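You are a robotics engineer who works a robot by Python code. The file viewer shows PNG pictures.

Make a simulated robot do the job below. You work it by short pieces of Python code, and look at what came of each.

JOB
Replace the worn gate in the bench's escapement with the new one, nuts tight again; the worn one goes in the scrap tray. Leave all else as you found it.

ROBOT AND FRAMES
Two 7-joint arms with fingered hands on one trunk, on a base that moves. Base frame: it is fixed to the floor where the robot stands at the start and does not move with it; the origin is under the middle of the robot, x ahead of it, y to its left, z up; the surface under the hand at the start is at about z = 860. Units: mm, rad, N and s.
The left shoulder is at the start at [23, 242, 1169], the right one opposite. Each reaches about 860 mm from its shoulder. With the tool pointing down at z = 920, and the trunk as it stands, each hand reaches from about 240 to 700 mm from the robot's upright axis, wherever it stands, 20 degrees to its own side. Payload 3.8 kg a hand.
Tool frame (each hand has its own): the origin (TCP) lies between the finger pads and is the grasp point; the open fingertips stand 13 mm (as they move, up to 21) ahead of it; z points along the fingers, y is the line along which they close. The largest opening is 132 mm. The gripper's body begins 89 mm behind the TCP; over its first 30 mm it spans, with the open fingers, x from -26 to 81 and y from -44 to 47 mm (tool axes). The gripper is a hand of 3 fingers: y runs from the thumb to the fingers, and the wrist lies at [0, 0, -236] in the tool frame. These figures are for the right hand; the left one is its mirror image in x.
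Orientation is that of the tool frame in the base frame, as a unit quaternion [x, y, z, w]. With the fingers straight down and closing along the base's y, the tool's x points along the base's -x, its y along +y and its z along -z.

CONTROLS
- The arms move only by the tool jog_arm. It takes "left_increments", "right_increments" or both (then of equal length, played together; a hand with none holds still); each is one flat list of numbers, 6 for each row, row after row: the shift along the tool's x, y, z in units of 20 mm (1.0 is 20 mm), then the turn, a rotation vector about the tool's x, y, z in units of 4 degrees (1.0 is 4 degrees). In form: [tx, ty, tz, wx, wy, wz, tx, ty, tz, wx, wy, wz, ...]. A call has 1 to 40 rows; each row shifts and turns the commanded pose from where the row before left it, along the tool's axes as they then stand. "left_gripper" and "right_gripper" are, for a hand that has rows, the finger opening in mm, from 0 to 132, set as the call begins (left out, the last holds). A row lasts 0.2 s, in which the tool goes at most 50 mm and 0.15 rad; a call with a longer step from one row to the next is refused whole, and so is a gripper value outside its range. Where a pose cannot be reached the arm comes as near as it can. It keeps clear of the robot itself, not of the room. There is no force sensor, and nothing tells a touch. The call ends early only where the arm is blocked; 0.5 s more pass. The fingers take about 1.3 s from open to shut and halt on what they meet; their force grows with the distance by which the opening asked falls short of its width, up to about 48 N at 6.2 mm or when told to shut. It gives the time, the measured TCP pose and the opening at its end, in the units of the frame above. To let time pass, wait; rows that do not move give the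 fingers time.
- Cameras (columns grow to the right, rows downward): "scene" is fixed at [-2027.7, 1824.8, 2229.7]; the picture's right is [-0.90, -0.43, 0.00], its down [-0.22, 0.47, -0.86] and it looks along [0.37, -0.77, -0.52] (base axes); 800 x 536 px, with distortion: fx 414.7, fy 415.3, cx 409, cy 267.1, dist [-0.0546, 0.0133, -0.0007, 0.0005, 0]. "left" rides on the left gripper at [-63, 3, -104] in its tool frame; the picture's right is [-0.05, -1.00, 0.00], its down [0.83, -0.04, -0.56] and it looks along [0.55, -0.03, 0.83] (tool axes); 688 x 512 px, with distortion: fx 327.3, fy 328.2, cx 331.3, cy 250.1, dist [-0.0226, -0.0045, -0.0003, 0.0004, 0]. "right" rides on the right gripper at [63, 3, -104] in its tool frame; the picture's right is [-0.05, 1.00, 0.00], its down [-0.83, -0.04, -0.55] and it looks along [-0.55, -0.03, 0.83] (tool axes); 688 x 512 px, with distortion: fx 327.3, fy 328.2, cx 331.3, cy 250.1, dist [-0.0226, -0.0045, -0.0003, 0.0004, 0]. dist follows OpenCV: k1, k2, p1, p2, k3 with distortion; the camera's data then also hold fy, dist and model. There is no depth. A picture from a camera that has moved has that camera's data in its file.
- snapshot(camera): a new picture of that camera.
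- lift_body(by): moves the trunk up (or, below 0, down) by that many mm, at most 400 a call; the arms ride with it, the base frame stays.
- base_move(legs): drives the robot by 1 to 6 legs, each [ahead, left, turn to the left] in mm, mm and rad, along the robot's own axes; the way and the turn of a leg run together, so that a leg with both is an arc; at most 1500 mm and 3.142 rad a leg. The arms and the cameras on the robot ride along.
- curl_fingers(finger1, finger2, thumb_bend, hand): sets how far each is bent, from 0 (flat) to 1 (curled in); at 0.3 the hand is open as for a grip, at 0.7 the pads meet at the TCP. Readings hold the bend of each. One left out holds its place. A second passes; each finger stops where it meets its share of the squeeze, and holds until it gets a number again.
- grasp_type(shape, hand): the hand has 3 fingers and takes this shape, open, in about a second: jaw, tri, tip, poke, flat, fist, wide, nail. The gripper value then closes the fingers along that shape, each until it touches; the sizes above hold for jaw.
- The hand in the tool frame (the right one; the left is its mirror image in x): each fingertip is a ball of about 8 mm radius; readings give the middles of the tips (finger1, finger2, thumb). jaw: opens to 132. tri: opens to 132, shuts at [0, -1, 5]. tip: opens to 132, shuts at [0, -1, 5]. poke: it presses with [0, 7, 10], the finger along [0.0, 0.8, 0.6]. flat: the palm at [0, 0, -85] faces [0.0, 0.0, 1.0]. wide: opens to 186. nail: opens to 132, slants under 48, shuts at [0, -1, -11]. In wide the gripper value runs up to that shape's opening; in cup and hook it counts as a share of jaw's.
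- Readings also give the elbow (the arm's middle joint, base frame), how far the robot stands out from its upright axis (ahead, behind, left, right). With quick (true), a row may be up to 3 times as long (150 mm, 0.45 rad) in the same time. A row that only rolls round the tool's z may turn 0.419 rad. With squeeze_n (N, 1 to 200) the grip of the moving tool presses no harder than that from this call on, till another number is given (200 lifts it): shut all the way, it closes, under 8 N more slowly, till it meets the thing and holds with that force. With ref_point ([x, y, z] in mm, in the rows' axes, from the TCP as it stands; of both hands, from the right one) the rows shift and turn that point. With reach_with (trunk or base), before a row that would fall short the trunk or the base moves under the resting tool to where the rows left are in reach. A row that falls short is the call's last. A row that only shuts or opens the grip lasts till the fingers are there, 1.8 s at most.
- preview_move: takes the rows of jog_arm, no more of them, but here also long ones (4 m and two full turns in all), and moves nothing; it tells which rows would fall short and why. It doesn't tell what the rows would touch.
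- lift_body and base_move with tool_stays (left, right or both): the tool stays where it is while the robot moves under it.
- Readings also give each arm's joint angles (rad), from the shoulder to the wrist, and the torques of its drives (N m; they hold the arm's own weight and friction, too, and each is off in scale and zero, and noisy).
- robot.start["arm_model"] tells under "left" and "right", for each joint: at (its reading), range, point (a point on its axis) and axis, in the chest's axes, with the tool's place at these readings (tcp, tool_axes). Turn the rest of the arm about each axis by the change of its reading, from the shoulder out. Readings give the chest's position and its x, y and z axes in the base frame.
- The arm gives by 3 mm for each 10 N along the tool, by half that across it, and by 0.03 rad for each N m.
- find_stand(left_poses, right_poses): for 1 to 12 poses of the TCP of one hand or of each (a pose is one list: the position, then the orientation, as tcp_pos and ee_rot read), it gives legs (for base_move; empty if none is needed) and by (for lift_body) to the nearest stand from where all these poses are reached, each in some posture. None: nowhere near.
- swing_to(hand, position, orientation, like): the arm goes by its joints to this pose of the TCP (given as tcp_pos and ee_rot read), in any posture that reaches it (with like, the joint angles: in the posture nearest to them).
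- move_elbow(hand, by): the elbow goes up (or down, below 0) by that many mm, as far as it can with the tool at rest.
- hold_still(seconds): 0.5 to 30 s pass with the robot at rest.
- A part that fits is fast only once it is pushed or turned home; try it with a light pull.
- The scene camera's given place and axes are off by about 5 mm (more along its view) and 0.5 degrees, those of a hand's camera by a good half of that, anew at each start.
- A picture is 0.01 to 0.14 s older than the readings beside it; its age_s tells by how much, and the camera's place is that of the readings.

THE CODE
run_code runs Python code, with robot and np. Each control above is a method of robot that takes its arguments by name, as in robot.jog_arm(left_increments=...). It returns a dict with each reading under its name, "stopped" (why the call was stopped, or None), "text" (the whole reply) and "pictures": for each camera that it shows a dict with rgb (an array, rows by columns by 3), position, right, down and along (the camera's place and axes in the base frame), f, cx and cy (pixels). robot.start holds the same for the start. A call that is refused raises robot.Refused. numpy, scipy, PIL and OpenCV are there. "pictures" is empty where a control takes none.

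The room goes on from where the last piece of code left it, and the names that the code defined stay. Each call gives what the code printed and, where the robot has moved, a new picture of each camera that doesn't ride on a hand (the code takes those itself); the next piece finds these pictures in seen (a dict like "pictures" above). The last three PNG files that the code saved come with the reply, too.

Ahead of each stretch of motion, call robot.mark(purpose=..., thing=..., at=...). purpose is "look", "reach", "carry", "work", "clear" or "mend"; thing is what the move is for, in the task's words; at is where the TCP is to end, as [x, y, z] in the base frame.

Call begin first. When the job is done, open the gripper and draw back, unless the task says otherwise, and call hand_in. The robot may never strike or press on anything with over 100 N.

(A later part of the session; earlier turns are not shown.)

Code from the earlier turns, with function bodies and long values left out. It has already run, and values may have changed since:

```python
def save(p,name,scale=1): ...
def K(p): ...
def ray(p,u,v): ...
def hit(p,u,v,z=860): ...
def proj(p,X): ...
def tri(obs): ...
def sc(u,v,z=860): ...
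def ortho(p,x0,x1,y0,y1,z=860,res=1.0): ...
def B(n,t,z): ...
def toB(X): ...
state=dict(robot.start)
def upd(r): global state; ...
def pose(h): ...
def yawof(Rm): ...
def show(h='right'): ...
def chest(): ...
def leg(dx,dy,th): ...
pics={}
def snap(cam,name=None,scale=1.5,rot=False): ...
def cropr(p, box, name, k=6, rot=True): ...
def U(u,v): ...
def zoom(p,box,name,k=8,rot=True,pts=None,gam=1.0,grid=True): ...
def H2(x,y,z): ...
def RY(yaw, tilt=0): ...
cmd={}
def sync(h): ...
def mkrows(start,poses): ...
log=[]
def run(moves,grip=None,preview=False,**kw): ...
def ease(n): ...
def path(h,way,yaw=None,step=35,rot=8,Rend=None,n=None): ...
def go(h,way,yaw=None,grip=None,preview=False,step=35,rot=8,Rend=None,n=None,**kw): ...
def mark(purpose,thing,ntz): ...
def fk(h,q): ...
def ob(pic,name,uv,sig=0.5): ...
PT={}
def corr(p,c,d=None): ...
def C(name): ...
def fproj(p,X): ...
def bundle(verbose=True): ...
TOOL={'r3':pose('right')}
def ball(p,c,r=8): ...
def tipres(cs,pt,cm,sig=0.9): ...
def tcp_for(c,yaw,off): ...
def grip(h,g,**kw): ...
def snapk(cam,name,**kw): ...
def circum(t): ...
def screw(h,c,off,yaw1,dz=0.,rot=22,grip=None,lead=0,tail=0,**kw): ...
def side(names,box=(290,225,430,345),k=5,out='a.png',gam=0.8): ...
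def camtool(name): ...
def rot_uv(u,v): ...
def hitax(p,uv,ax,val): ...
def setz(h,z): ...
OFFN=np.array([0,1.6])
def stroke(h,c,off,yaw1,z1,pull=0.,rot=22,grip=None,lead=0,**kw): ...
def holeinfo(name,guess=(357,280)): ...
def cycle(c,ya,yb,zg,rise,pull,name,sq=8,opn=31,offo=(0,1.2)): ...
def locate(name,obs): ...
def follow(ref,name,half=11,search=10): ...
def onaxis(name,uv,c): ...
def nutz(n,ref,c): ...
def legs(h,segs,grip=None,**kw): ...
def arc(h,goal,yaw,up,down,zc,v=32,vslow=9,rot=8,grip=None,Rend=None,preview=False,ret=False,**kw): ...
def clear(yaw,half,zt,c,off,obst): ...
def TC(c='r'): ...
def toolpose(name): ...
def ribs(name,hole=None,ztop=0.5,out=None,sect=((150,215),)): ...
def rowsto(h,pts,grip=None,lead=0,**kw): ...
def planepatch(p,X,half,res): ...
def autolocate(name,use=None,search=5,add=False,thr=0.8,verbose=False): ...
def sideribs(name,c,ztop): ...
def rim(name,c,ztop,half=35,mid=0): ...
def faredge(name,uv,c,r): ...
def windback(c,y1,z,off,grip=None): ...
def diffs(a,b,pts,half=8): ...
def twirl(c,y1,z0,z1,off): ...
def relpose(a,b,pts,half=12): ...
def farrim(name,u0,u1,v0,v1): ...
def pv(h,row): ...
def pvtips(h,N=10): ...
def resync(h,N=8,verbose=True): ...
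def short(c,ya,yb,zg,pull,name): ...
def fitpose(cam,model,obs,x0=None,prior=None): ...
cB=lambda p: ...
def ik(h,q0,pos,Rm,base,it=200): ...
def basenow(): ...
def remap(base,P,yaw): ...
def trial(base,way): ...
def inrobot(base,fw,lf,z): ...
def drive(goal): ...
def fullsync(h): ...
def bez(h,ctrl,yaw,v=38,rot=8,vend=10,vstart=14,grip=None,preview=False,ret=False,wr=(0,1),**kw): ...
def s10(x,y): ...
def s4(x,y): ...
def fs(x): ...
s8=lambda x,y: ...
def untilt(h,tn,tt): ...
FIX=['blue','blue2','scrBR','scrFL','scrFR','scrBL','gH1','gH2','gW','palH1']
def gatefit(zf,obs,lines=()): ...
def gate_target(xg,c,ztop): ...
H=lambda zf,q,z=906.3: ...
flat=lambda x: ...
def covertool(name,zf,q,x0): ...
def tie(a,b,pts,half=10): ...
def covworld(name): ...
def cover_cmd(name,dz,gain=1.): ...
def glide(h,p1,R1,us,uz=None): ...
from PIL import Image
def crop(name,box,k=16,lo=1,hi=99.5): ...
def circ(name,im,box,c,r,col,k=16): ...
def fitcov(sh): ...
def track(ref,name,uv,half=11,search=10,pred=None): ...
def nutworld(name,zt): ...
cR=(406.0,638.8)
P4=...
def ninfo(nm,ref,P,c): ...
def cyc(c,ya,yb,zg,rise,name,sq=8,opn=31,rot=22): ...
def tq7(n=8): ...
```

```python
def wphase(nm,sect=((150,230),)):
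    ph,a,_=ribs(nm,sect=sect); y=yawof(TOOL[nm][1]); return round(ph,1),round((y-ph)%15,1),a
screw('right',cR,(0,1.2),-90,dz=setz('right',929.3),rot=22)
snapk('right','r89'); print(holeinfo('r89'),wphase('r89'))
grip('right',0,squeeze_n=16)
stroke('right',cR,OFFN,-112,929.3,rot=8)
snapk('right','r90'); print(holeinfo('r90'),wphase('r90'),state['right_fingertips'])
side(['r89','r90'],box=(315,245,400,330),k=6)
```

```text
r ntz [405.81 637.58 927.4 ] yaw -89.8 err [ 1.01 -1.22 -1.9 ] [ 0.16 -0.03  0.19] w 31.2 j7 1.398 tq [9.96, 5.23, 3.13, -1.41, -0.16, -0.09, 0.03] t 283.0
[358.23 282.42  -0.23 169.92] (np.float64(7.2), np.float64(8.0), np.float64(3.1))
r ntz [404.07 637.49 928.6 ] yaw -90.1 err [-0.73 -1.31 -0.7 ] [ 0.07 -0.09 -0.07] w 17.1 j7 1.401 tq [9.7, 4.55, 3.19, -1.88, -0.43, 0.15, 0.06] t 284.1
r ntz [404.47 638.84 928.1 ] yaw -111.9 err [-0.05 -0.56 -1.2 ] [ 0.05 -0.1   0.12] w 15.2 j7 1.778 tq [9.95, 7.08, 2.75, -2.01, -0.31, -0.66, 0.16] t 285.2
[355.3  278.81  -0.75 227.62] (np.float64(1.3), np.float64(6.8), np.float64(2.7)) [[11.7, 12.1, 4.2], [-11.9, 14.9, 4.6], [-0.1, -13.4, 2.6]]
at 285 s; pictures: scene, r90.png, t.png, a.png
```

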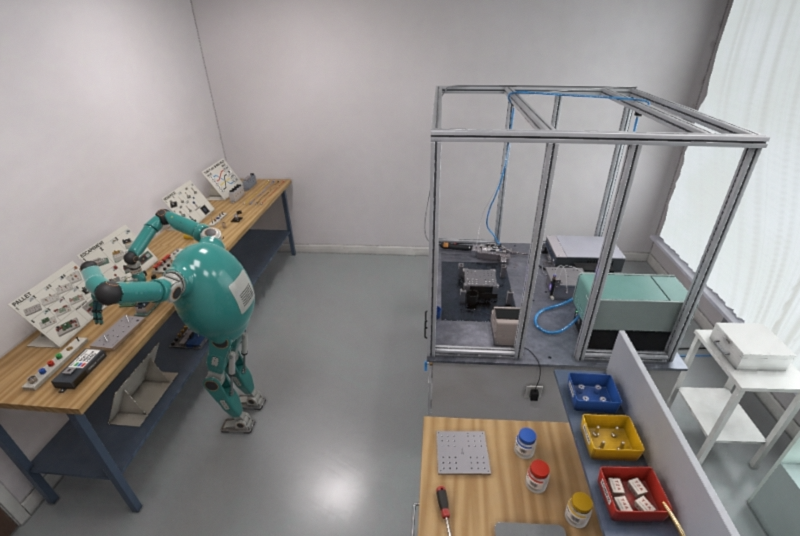

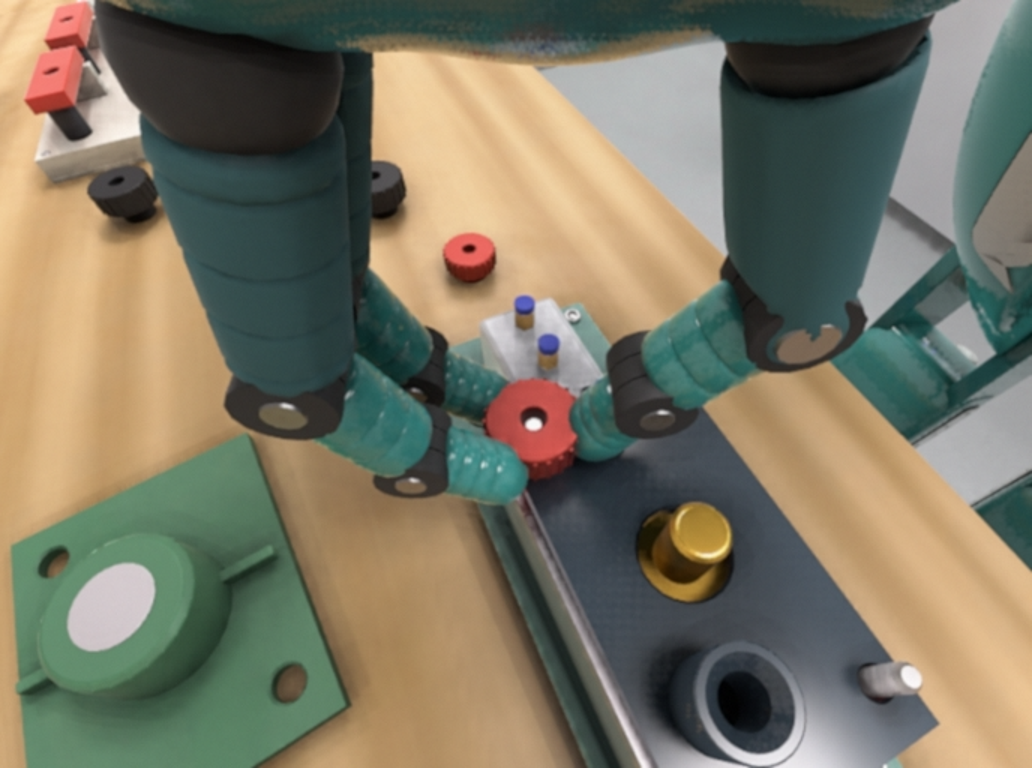

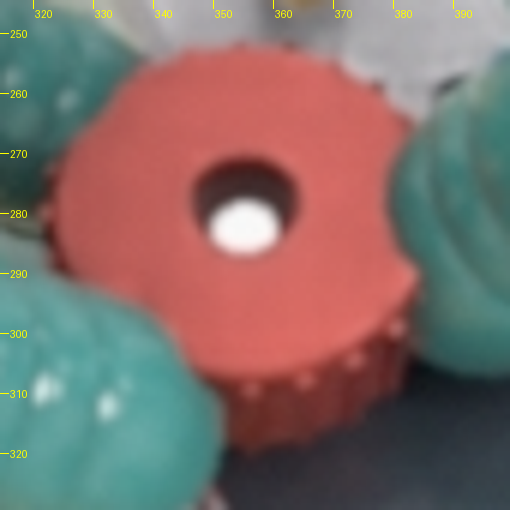

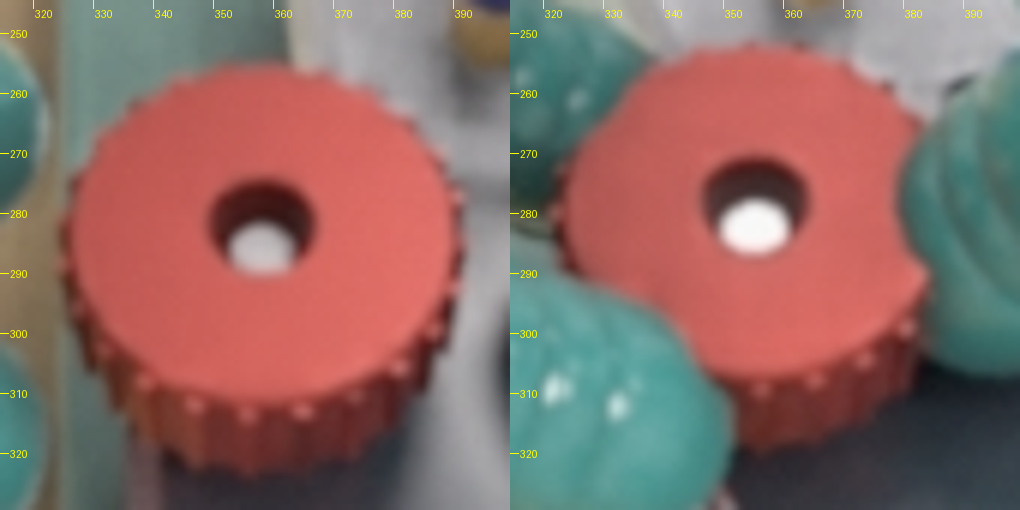

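```python
stroke('right',cR,OFFN,-119.5,929.3,rot=4,grip=0,lead=1,squeeze_n=26)
snapk('right','r91'); print(holeinfo('r91'),wphase('r91'),state['right_fingertips'])
side(['r90','r91'],box=(315,245,400,330),k=6)
```

```text
r ntz [404.52 639.25 928.2 ] yaw -119.2 err [-0.09 -0.34 -1.1 ] [ 0.33 -0.25  0.31] w 14.3 j7 1.908 tq [10.9, 7.47, 2.92, -2.03, -0.13, -0.75, 0.34] t 286.2
[354.96 278.34  -0.28 204.62] (np.float64(12.1), np.float64(3.7), np.float64(2.9)) [[11.9, 11.0, 4.0], [-11.9, 14.9, 4.6], [-0.1, -13.4, 2.6]]
at 286 s; pictures: scene, r91.png, t.png, a.png
```

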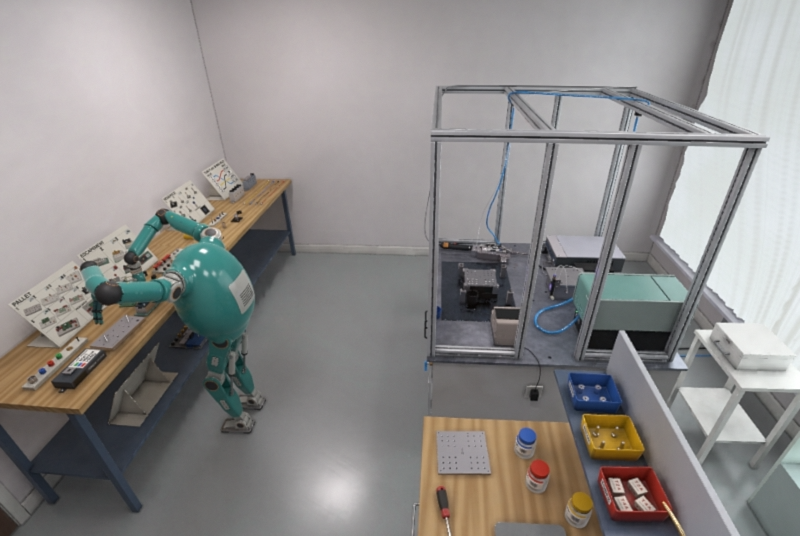

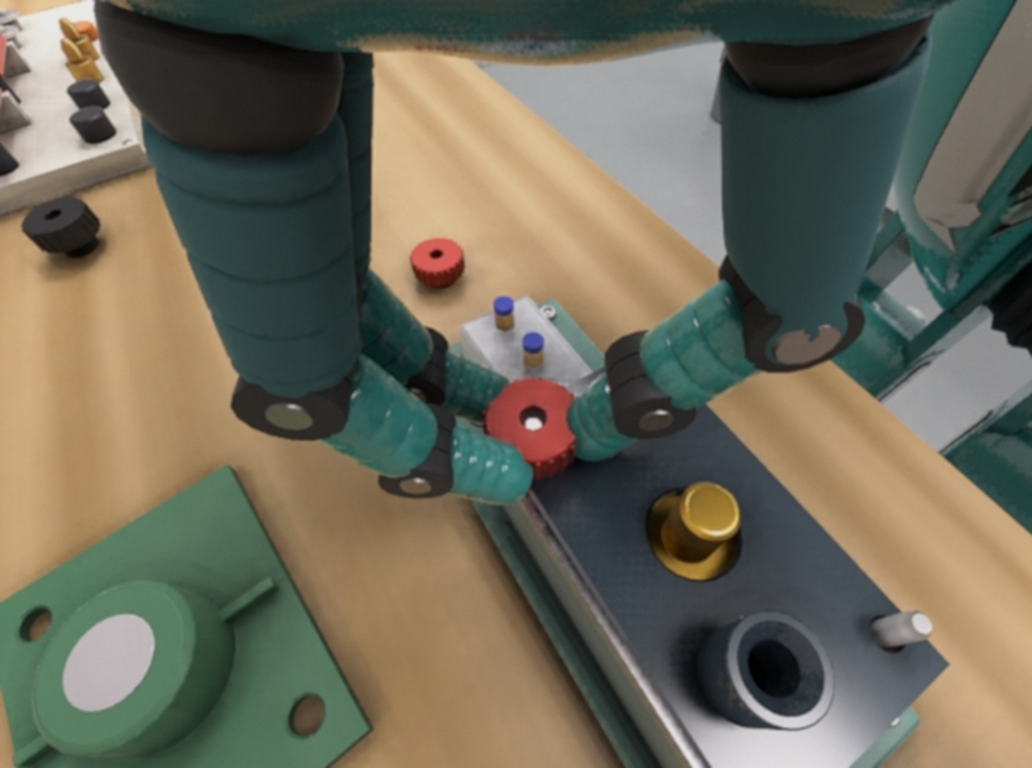

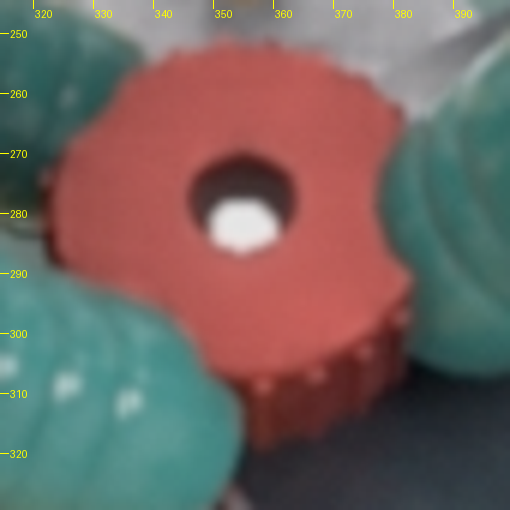

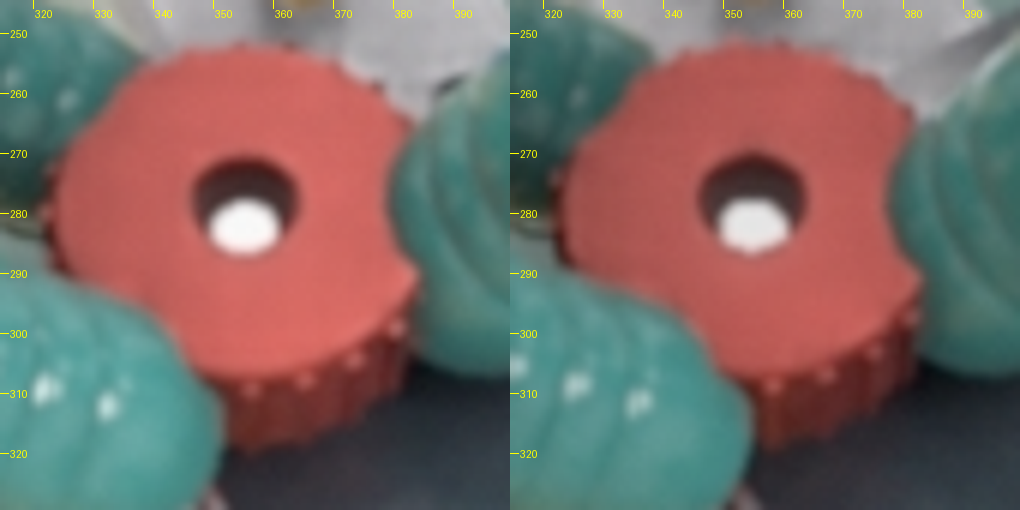

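```python
stroke('right',cR,OFFN,-127,929.3,rot=4)
snapk('right','r92'); print(holeinfo('r92'),wphase('r92'),state['right_fingertips'])
side(['r91','r92'],box=(315,245,400,330),k=6)
for l in log[:16]: print(l['t'],round(yawof(l['cmd'][1]),1),round(yawof(l['meas'][1]),1),l['w'],l['tq'][6])
```

```text
r ntz [404.06 641.13 928.5 ] yaw -126.7 err [-0.67  1.37 -0.8 ] [ 0.28 -0.16  0.31] w 14.3 j7 2.033 tq [10.59, 7.25, 2.85, -1.92, -0.09, -0.85, 0.36] t 286.9
[355.09 278.22  -0.41 219.3 ] (np.float64(10.6), np.float64(12.7), np.float64(2.6)) [[11.9, 11.0, 4.0], [-11.9, 14.9, 4.6], [-0.1, -13.4, 2.6]]
11.6 -150.0 -150.2 35.0 0.04
12.9 -170.0 -169.9 35.2 -0.06
14.2 -170.0 -169.8 12.6 0.04
15.8 -150.0 -149.9 11.1 -0.09
18.1 0.0 0.3 10.4 -0.09
20.5 150.0 150.3 9.3 0.01
24.9 -170.0 -169.9 31.6 -0.07
26.3 -170.0 -169.7 18.1 -0.01
30.1 150.0 150.4 17.5 -0.08
34.6 -170.0 -169.8 29.3 -0.06
36.3 -170.0 -169.8 18.1 0.06
40.1 150.0 150.4 18.1 -0.08
45.2 -170.0 -169.9 31.0 -0.04
46.6 -170.0 -169.9 18.6 -0.01
50.4 150.0 150.4 17.6 -0.07
54.9 -170.0 -170.0 29.8 -0.06
at 287 s; pictures: scene, r92.png, t.png, a.png
```

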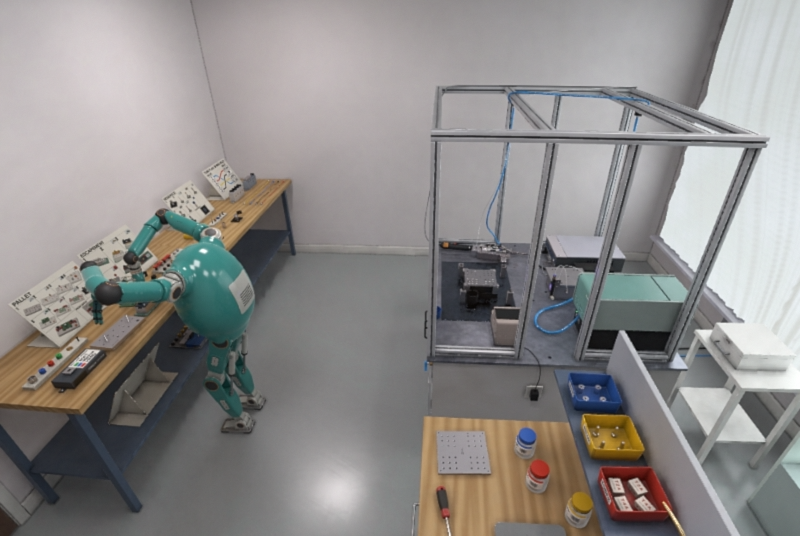

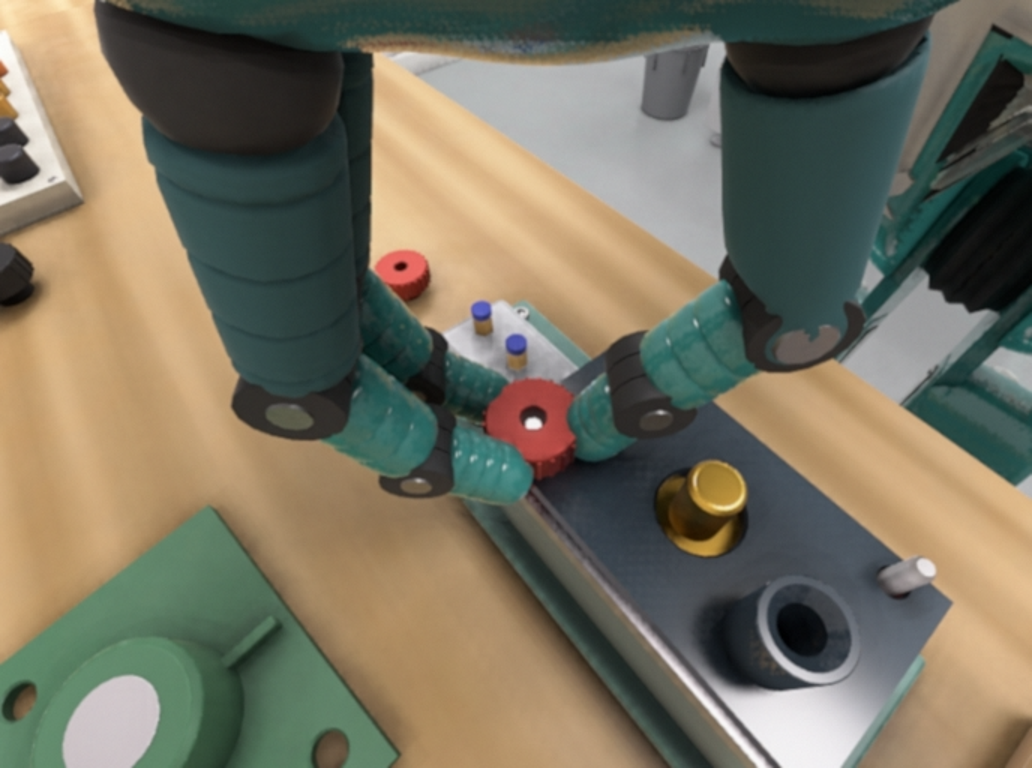

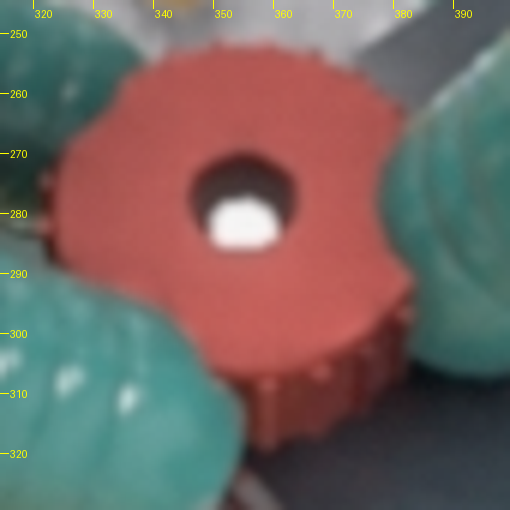

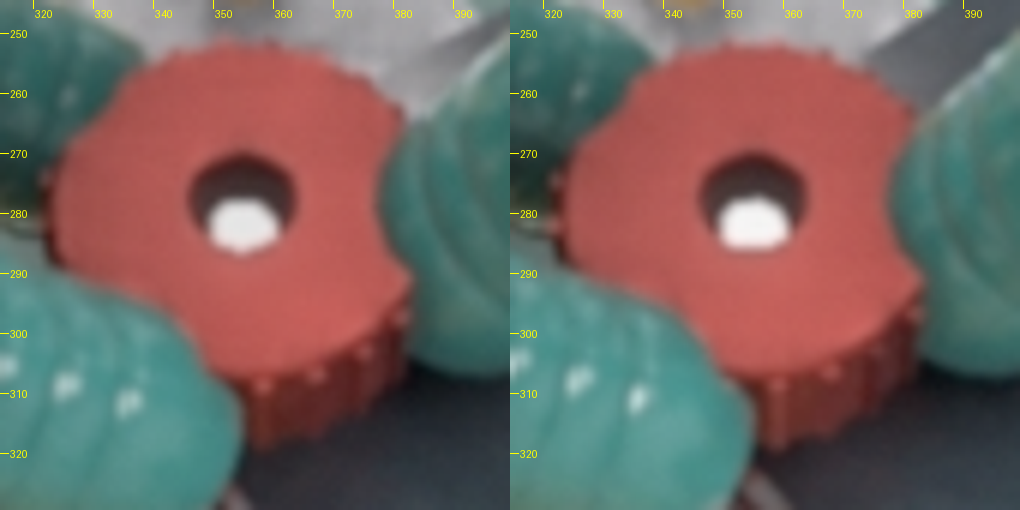

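```python
mark('clear','thumb nut',(405,640,955))
grip('right',30,squeeze_n=12)
snapk('right','r93'); print(holeinfo('r93'),wphase('r93'),state['right_fingertips'])
resync('right')
```

```text
r ntz [404.29 638.37 930.2 ] yaw -126.9 err [-0.43 -1.39  0.9 ] [0.22 0.06 0.08] w 30.4 j7 2.039 tq [10.17, 5.02, 3.6, -1.9, -0.02, 0.01, -0.03] t 288.2
[358.12 283.59  -0.65 225.81] (np.float64(9.4), np.float64(13.7), np.float64(3.4)) [[12.4, 23.5, 5.0], [-12.5, 23.9, 4.8], [1.2, -23.1, 3.9]]
resync right [-1.14 -1.07 -0.44]
at 288 s; pictures: scene, r93.png
```

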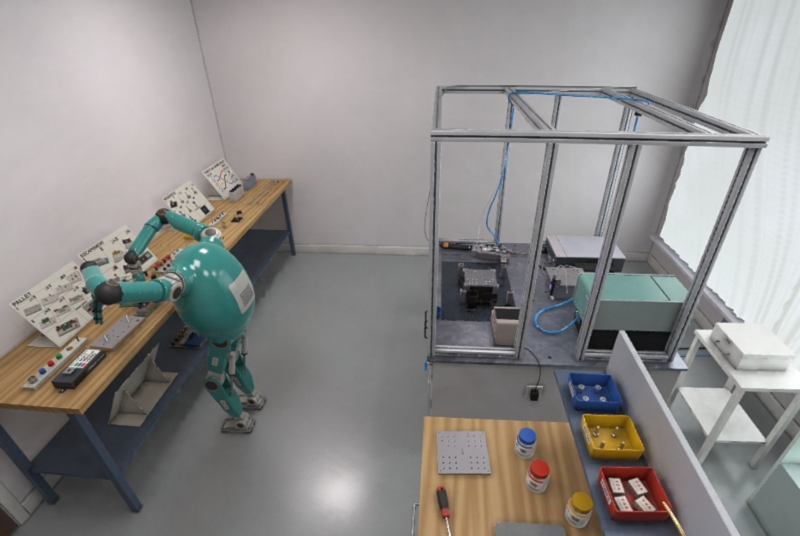

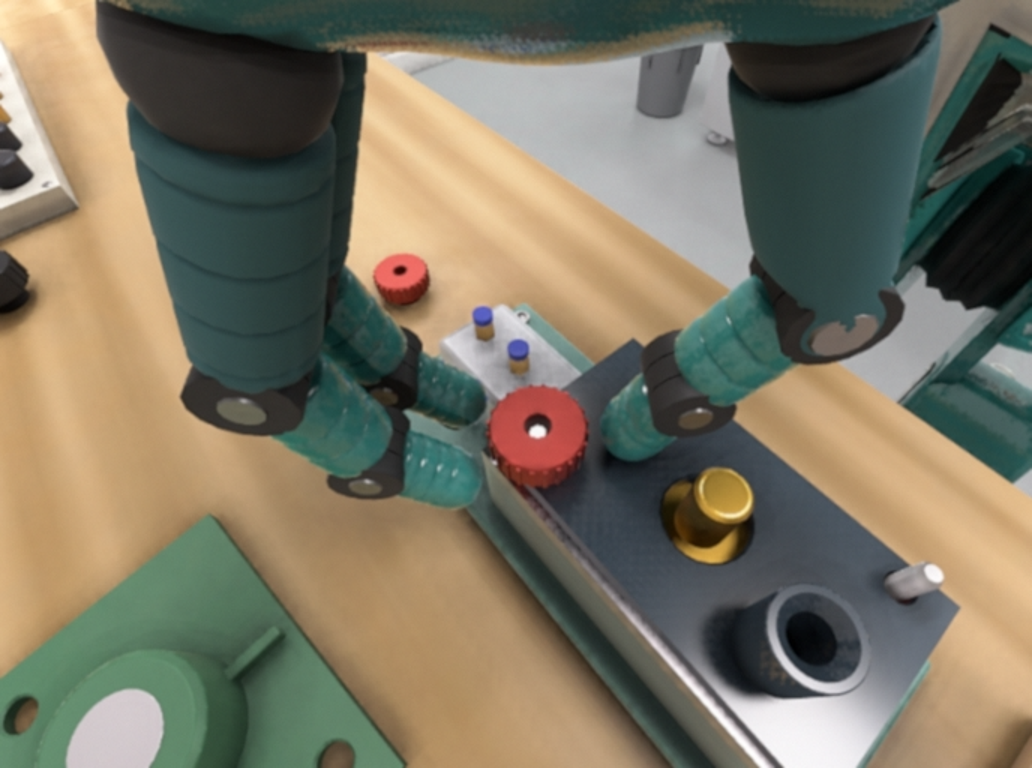

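```python
nf=(382.3,508.7)
mark('reach','thumb nut',tcp_for((*nf,875),60,(0,1.2)))
arc('right',tcp_for((*nf,896),60,(0,1.2)),60,20,6,975,rot=14,quick=True)
snapk('right','r94')
hi=holeinfo('r94',(357,306)); c=hitax(TC(),rot_uv(*hi[:2]),2,toB(pose('right')[0])[2]-874.5); print(hi,c,toB(hit(C('r94'),*rot_uv(*hi[:2]),874.5)))
```

```text
rows 17
r ntz [381.98 509.2  896.6 ] yaw 60.1 err [-1.36  1.1   0.6 ] [ 0.22 -0.29  0.08] w 30.5 j7 -1.319 tq [8.49, 4.22, 3.51, -0.58, -0.08, 0.03, 0.0] t 292.1
[359.05 307.99  -1.93  17.2 ] [ 0.83  1.01 22.1 ] [381.62 508.66 874.5 ]
at 292 s; pictures: scene, r94.png
```

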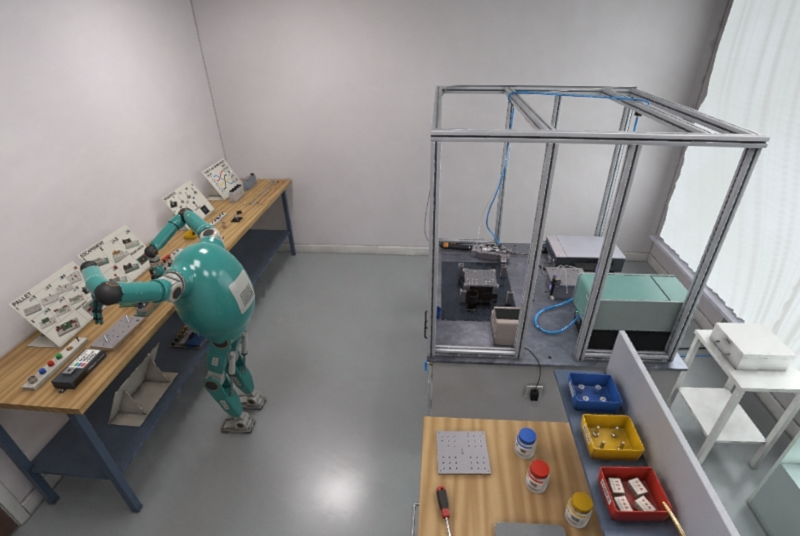

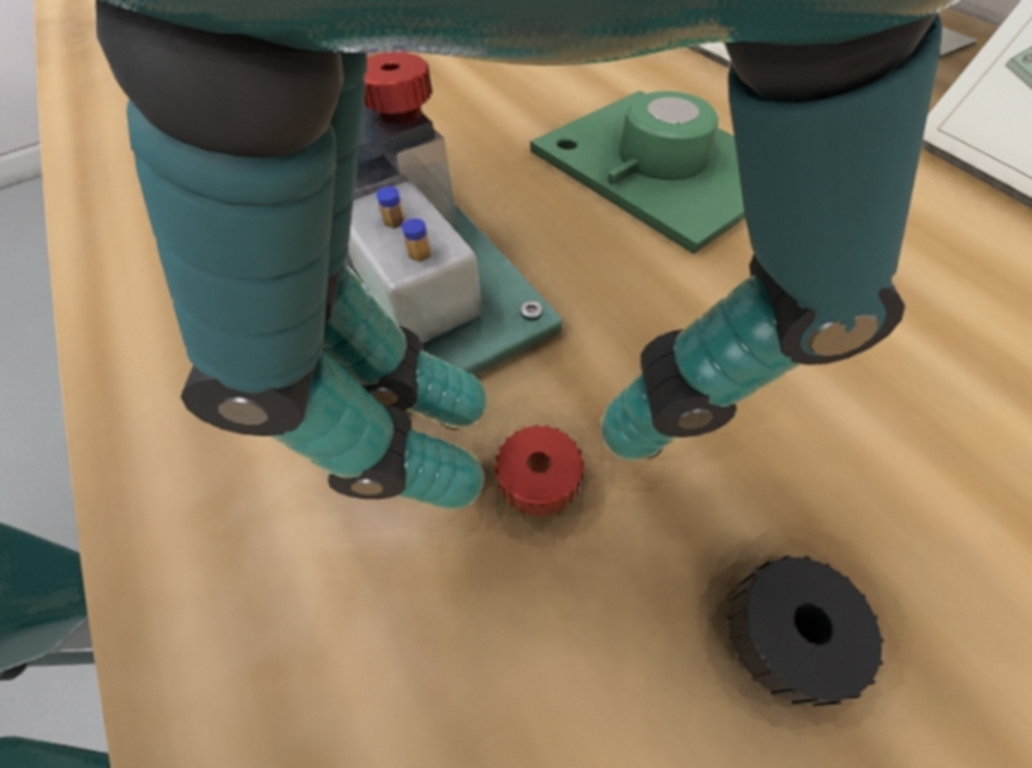

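```python
p0_,R0_=cmd['right']
glide('right',p0_+R0_.apply([0.7,-0.2,0])+[0,0,875.4-p0_[2]],R0_,[1,1,1],[.42,.8,1])
snapk('right','r95'); hi=holeinfo('r95'); c=hitax(TC(),rot_uv(*hi[:2]),2,toB(pose('right')[0])[2]-874.5); print(hi,c)
if np.hypot(c[0],c[1]-1.3)<1.6:
    grip('right',0,squeeze_n=8); snapk('right','r96'); hi=holeinfo('r96'); print(hi,hitax(TC(),rot_uv(*hi[:2]),2,.7),state['right_fingertips'])
```

```text
r ntz [383.75 507.67 874.8 ] yaw 60.0 err [ 0.59  0.28 -0.6 ] [ 0.22 -0.29  0.01] w 30.5 j7 -1.309 tq [8.86, 4.18, 3.66, -0.36, 0.04, -0.05, -0.01] t 293.1
[356.1  283.3   -2.36  17.47] [0.98 2.23 0.3 ]
r ntz [383.75 507.67 875.  ] yaw 60.0 err [ 0.59  0.28 -0.4 ] [ 0.22 -0.29  0.01] w 18.7 j7 -1.309 tq [8.46, 4.55, 3.49, -0.26, -0.05, -0.01, 0.02] t 294.2
[359.37 283.31  -2.12  21.33] [0.82 0.98 0.7 ] [[12.1, 16.9, 6.0], [-12.4, 15.5, 4.8], [0.2, -18.2, 3.6]]
at 294 s; pictures: scene, r95.png, r96.png
```

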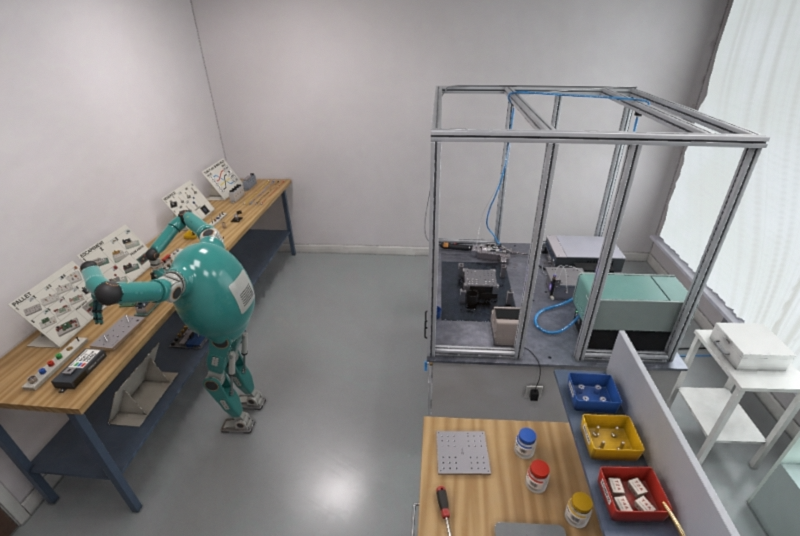

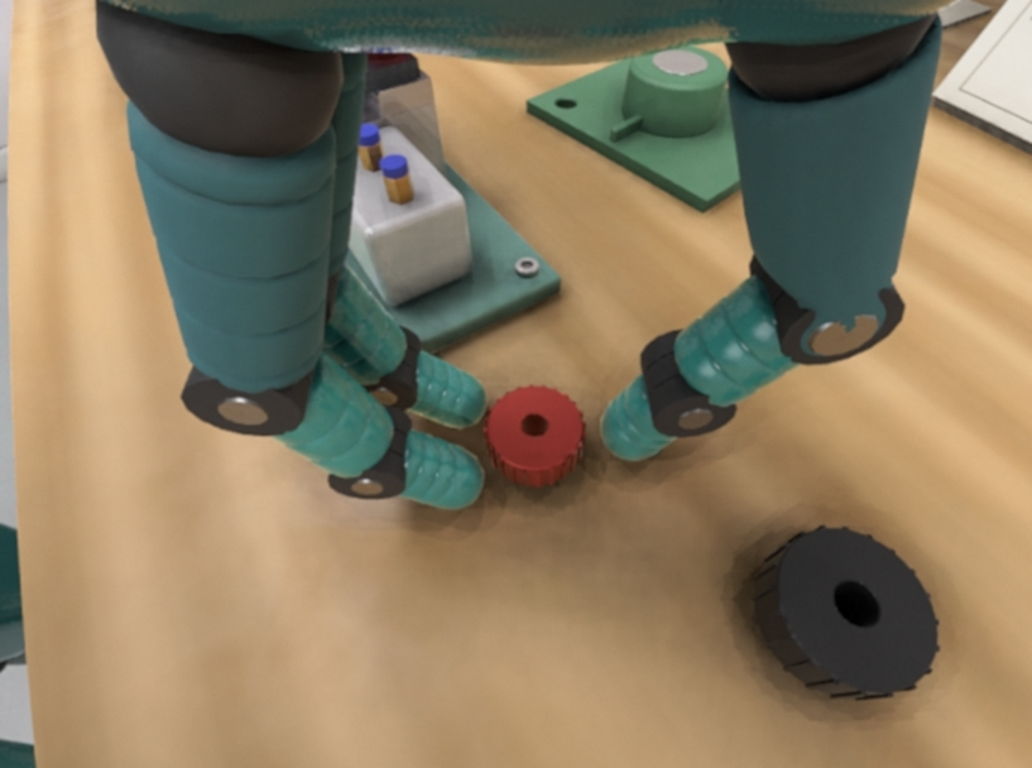

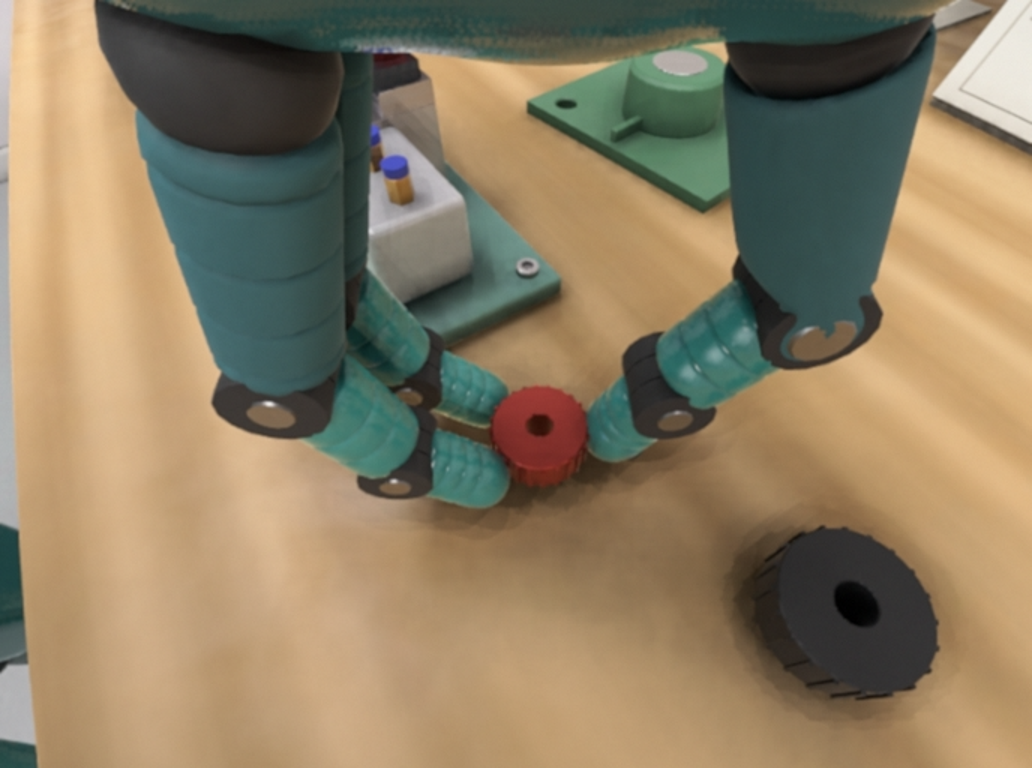

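```python
cL=(361.4,722.65)
goal=tcp_for((*cL,947.5),33,(0.3,1.4))
ps=arc('right',goal,33,40,7,1010,ret=True)
for p_,R_ in ps: print(np.round(toB(p_)),round(yawof(R_)),end=' | ')
print()
for k in pics:
    if k[0]=='r' and k in TOOL and 16<=int(k[1:].rstrip('a'))<=40: print(k,np.round(toB(TOOL[k][0]),1),round(yawof(TOOL[k][1])),end=' | ')
```

```text
[383. 507. 884.] 60 | [383. 507. 893.] 60 | [383. 507. 902.] 60 | [383. 507. 911.] 60 | [383. 508. 920.] 60 | [383. 511. 935.] 59 | [382. 523. 955.] 57 | [379. 548. 973.] 53 | [376. 578. 985.] 50 | [373. 609. 991.] 47 | [370. 640. 992.] 44 | [367. 671. 989.] 41 | [364. 700. 980.] 37 | [363. 717. 968.] 35 | [362. 722. 956.] 33 | [362. 722. 948.] 33 | 
r16 [451.9 513.3 874.9] 50 | r17 [361.2 722.1 928.4] -41 | r18 [360.8 722.1 928.6] -41 | r19 [360.6 722.  928.4] -35 | r20 [360.5 722.  930.2] 36 | r21 [361.  722.9 942.1] 36 | r22 [361.8 725.3 943.9] 165 | r23 [360.6 725.4 950.1] -165 | r24 [360.3 724.1 943.6] -165 | r25 [361.6 725.7 945.4] 165 | r26 [360.9 726.8 951.3] -165 | r27 [361.1 725.7 947.2] 159 | r28 [359.4 725.9 953. ] -165 | r29 [362.1 725.4 945.3] 158 | r30 [360.9 725.6 953.4] -165 | r31 [361.2 725.7 946.7] 158 | r32 [359.4 724.9 953.1] -165 | r33 [360.5 726.6 946.9] 158 | r34 [360.4 724.  953.4] -165 | r35 [359.  724.8 948.5] 162 | r36 [360.7 723.9 931.7] 108 | r37 [360.4 724.7 935.3] 162 | r38a [362.  723.6 932.1] 107 | r38 [361.7 724.6 936.2] 165 | r39 [384.5 508.2 876. ] 60 | r40 [384.6 508.1 876.4] 60 |
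at 294 s; pictures: none, as the robot has not moved
```

```python
mark('carry','thumb nut',tcp_for((*cL,932.5),33,(0.3,1.4)))
arc('right',goal,33,34,8,1000,vslow=10)
snapk('right','r97'); autolocate('r97',use=FIX,thr=.7); print(holeinfo('r97'),nutworld('r97',.7),state['right_fingertips'])
Image.fromarray(pics['r20']['rgb'][::-1,::-1]).resize((1032,768),Image.BICUBIC).save('a.png')
side(['r20','r97'],box=(310,240,410,360),k=6,out='b.png')
```

```text
rows 15
r ntz [361.76 720.57 949.5 ] yaw 33.1 err [-0.66 -1.07  2.  ] [ 0.13 -0.1   0.1 ] w 17.6 j7 -0.545 tq [10.21, 5.02, 3.78, -1.55, -0.03, 0.04, -0.08] t 297.7
r97 located by ['blue', 'scrFL', 'gH2', 'gW'] res 0.4 TCP [363.2  721.89 948.97] yaw 33.62
[356.69 282.87  -3.93   8.81] (array([0.57, 1.98, 0.7 ]), array([361.62, 723.22, 948.29]), array([361.53, 723.27, 932.79])) [[12.1, 16.9, 6.0], [-12.2, 16.9, 5.6], [-0.2, -17.2, 4.3]]
at 298 s; pictures: scene, a.png, t.png, b.png
```

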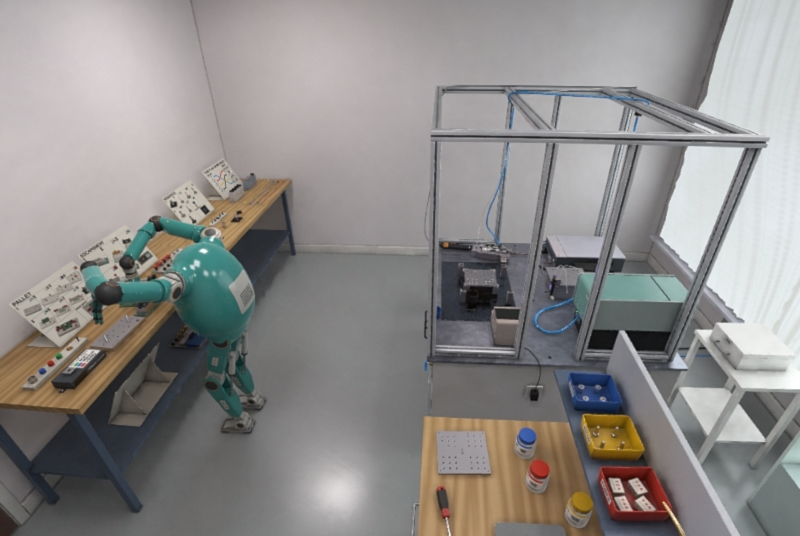

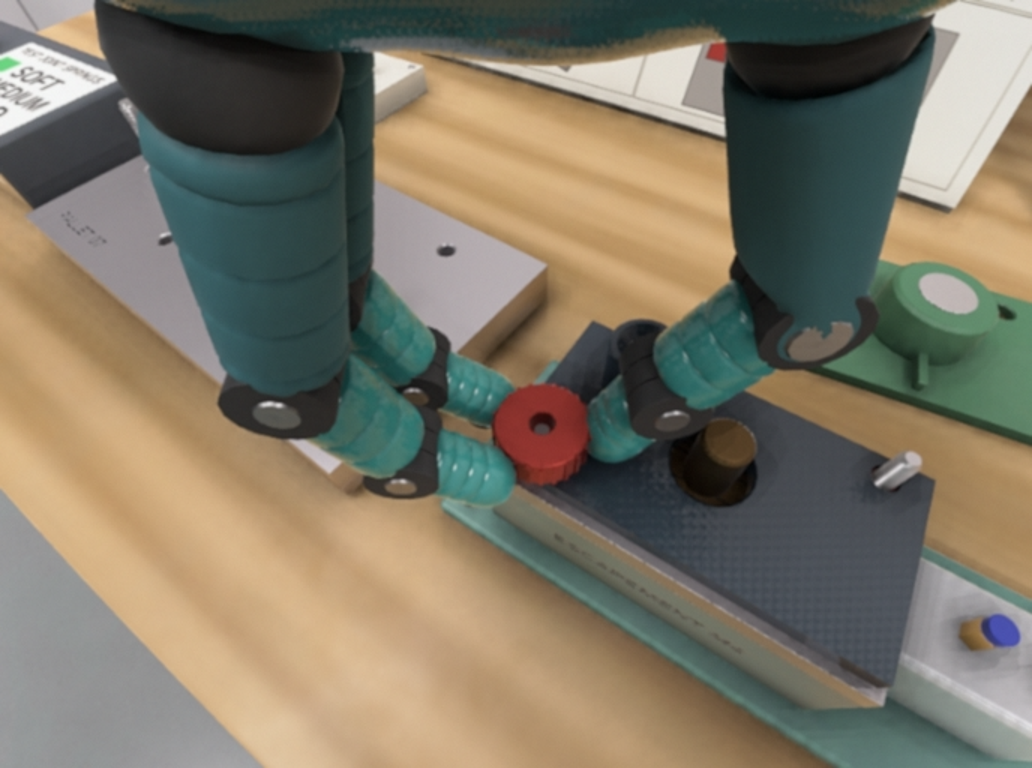

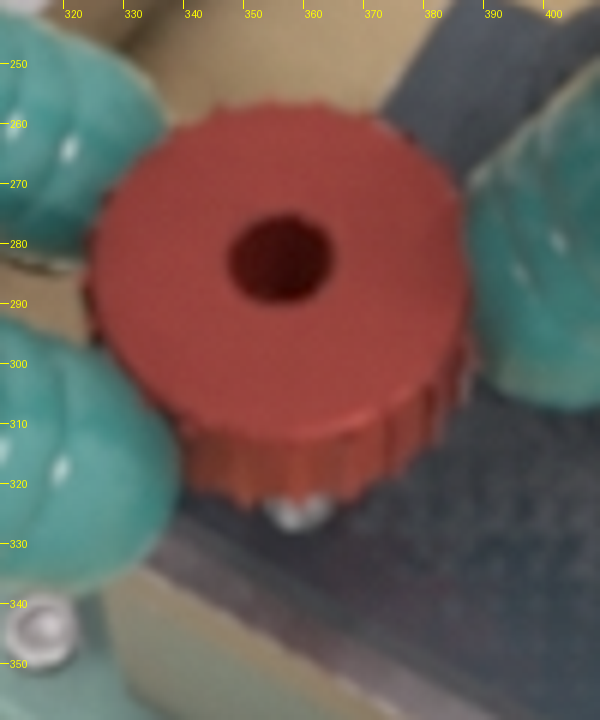

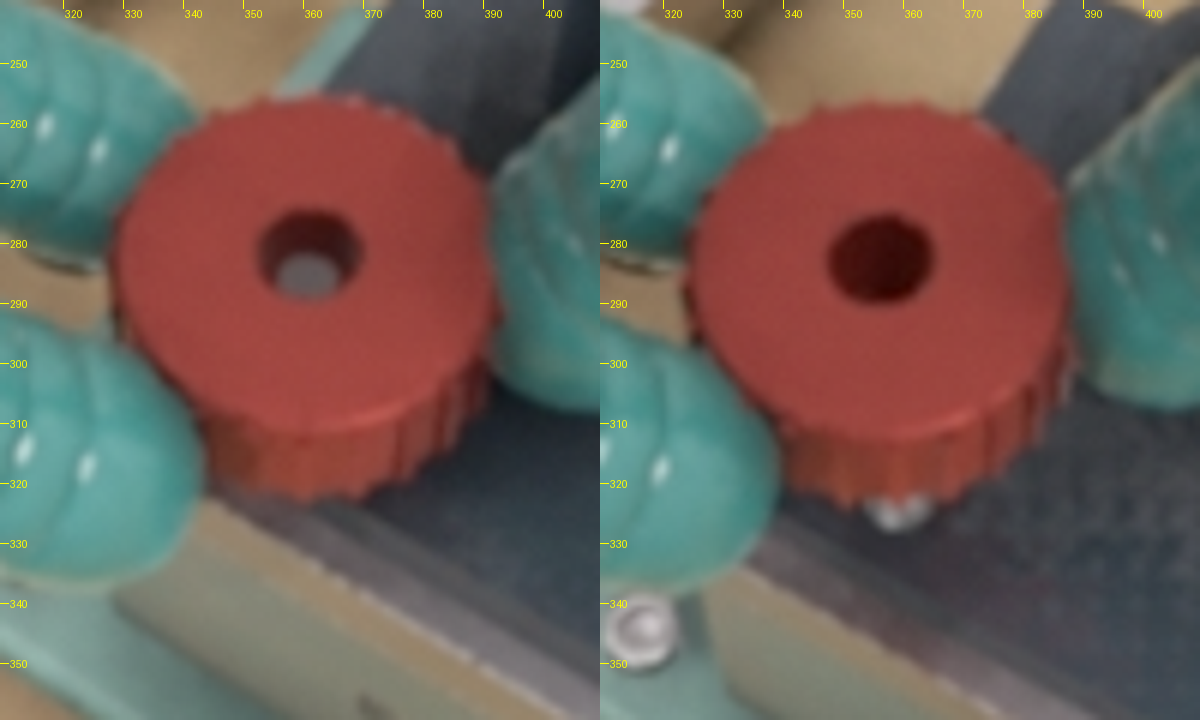

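```python
P20={'pal':(446,250,880.6),'palC':(546,266,880.6),'blue':(1000,631,907.4),'gH':(1005,313,864),'gW':(948,293,toB(PT['gW'])[2]),'baseC':(445,503,865),'poster':(950,208,860),'pal2':(167,240,880.6),'palF':(30,215,880.6),'houFR':(884,699,906.3)}
tie('r20','r97',P20,5)
print(holeinfo('r20'),onaxis('r20',rot_uv(*holeinfo('r20')[:2]),cL),toB(toolpose('r20')[0]))
for zt in(.7,1.5): print(zt,nutworld('r20',zt)[1],nutworld('r97',zt))
print(np.array([687,511])-fproj(C('r97'),B(*cL,912.7)[None])[0])
```

```text
drop gW 0.29; drop baseC 0.76; 8 res [0.2 0.1 0.5 0.9 0.1 0.1 0.  0.1] TCP [362.11 722.87 949.35] yaw 33.50
[361.2  282.14   0.05  57.89] [361.15 723.07 928.77] [361.29 722.89 930.06]
0.7 [360.86 722.89 929.36] (array([0.57, 1.98, 0.7 ]), array([360.54, 724.21, 948.66]), array([360.44, 724.17, 933.16]))
1.5 [361.25 723.13 928.56] (array([0.11, 1.96, 1.5 ]), array([360.93, 724.44, 947.86]), array([360.83, 724.4 , 932.36]))
[360.68 320.69]
at 298 s; pictures: none, as the robot has not moved
```

```python
p0_,R0_=cmd['right']
glide('right',p0_+B(.15,-1.3,-10.0),R0_,[1,1,1,1],[.15,.45,.78,1])
snapk('right','r98'); autolocate('r98',use=FIX,thr=.7); tie('r20','r98',P20,5); print(holeinfo('r98'),nutworld('r98',1.6),state['right_fingertips'])
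side(['r97','r98'],box=(310,240,410,360),k=6)
```

```text
r ntz [362.84 720.05 939.4 ] yaw 33.1 err [ 0.28 -0.29  1.9 ] [ 0.13 -0.1   0.15] w 18.2 j7 -0.543 tq [9.14, 4.96, 3.25, -1.77, -0.12, -0.14, -0.02] t 298.9
r98 located by ['blue', 'gH2', 'gW'] res 1.2 TCP [363.53 719.67 939.41] yaw 33.43
drop gW 0.39; drop baseC 0.74; 8 res [0.2 0.3 0.4 0.5 0.1 0.5 0.1 0.2] TCP [362.52 720.87 939.94] yaw 33.17
[356.71 282.5   -4.06  10.45] (array([-0.1 ,  1.94,  1.6 ]), array([361.55, 722.55, 938.34]), array([361.52, 722.53, 922.84])) [[12.1, 16.9, 6.0], [-12.2, 16.9, 5.6], [-0.2, -17.2, 4.3]]
at 299 s; pictures: scene, r98.png, t.png, a.png
```

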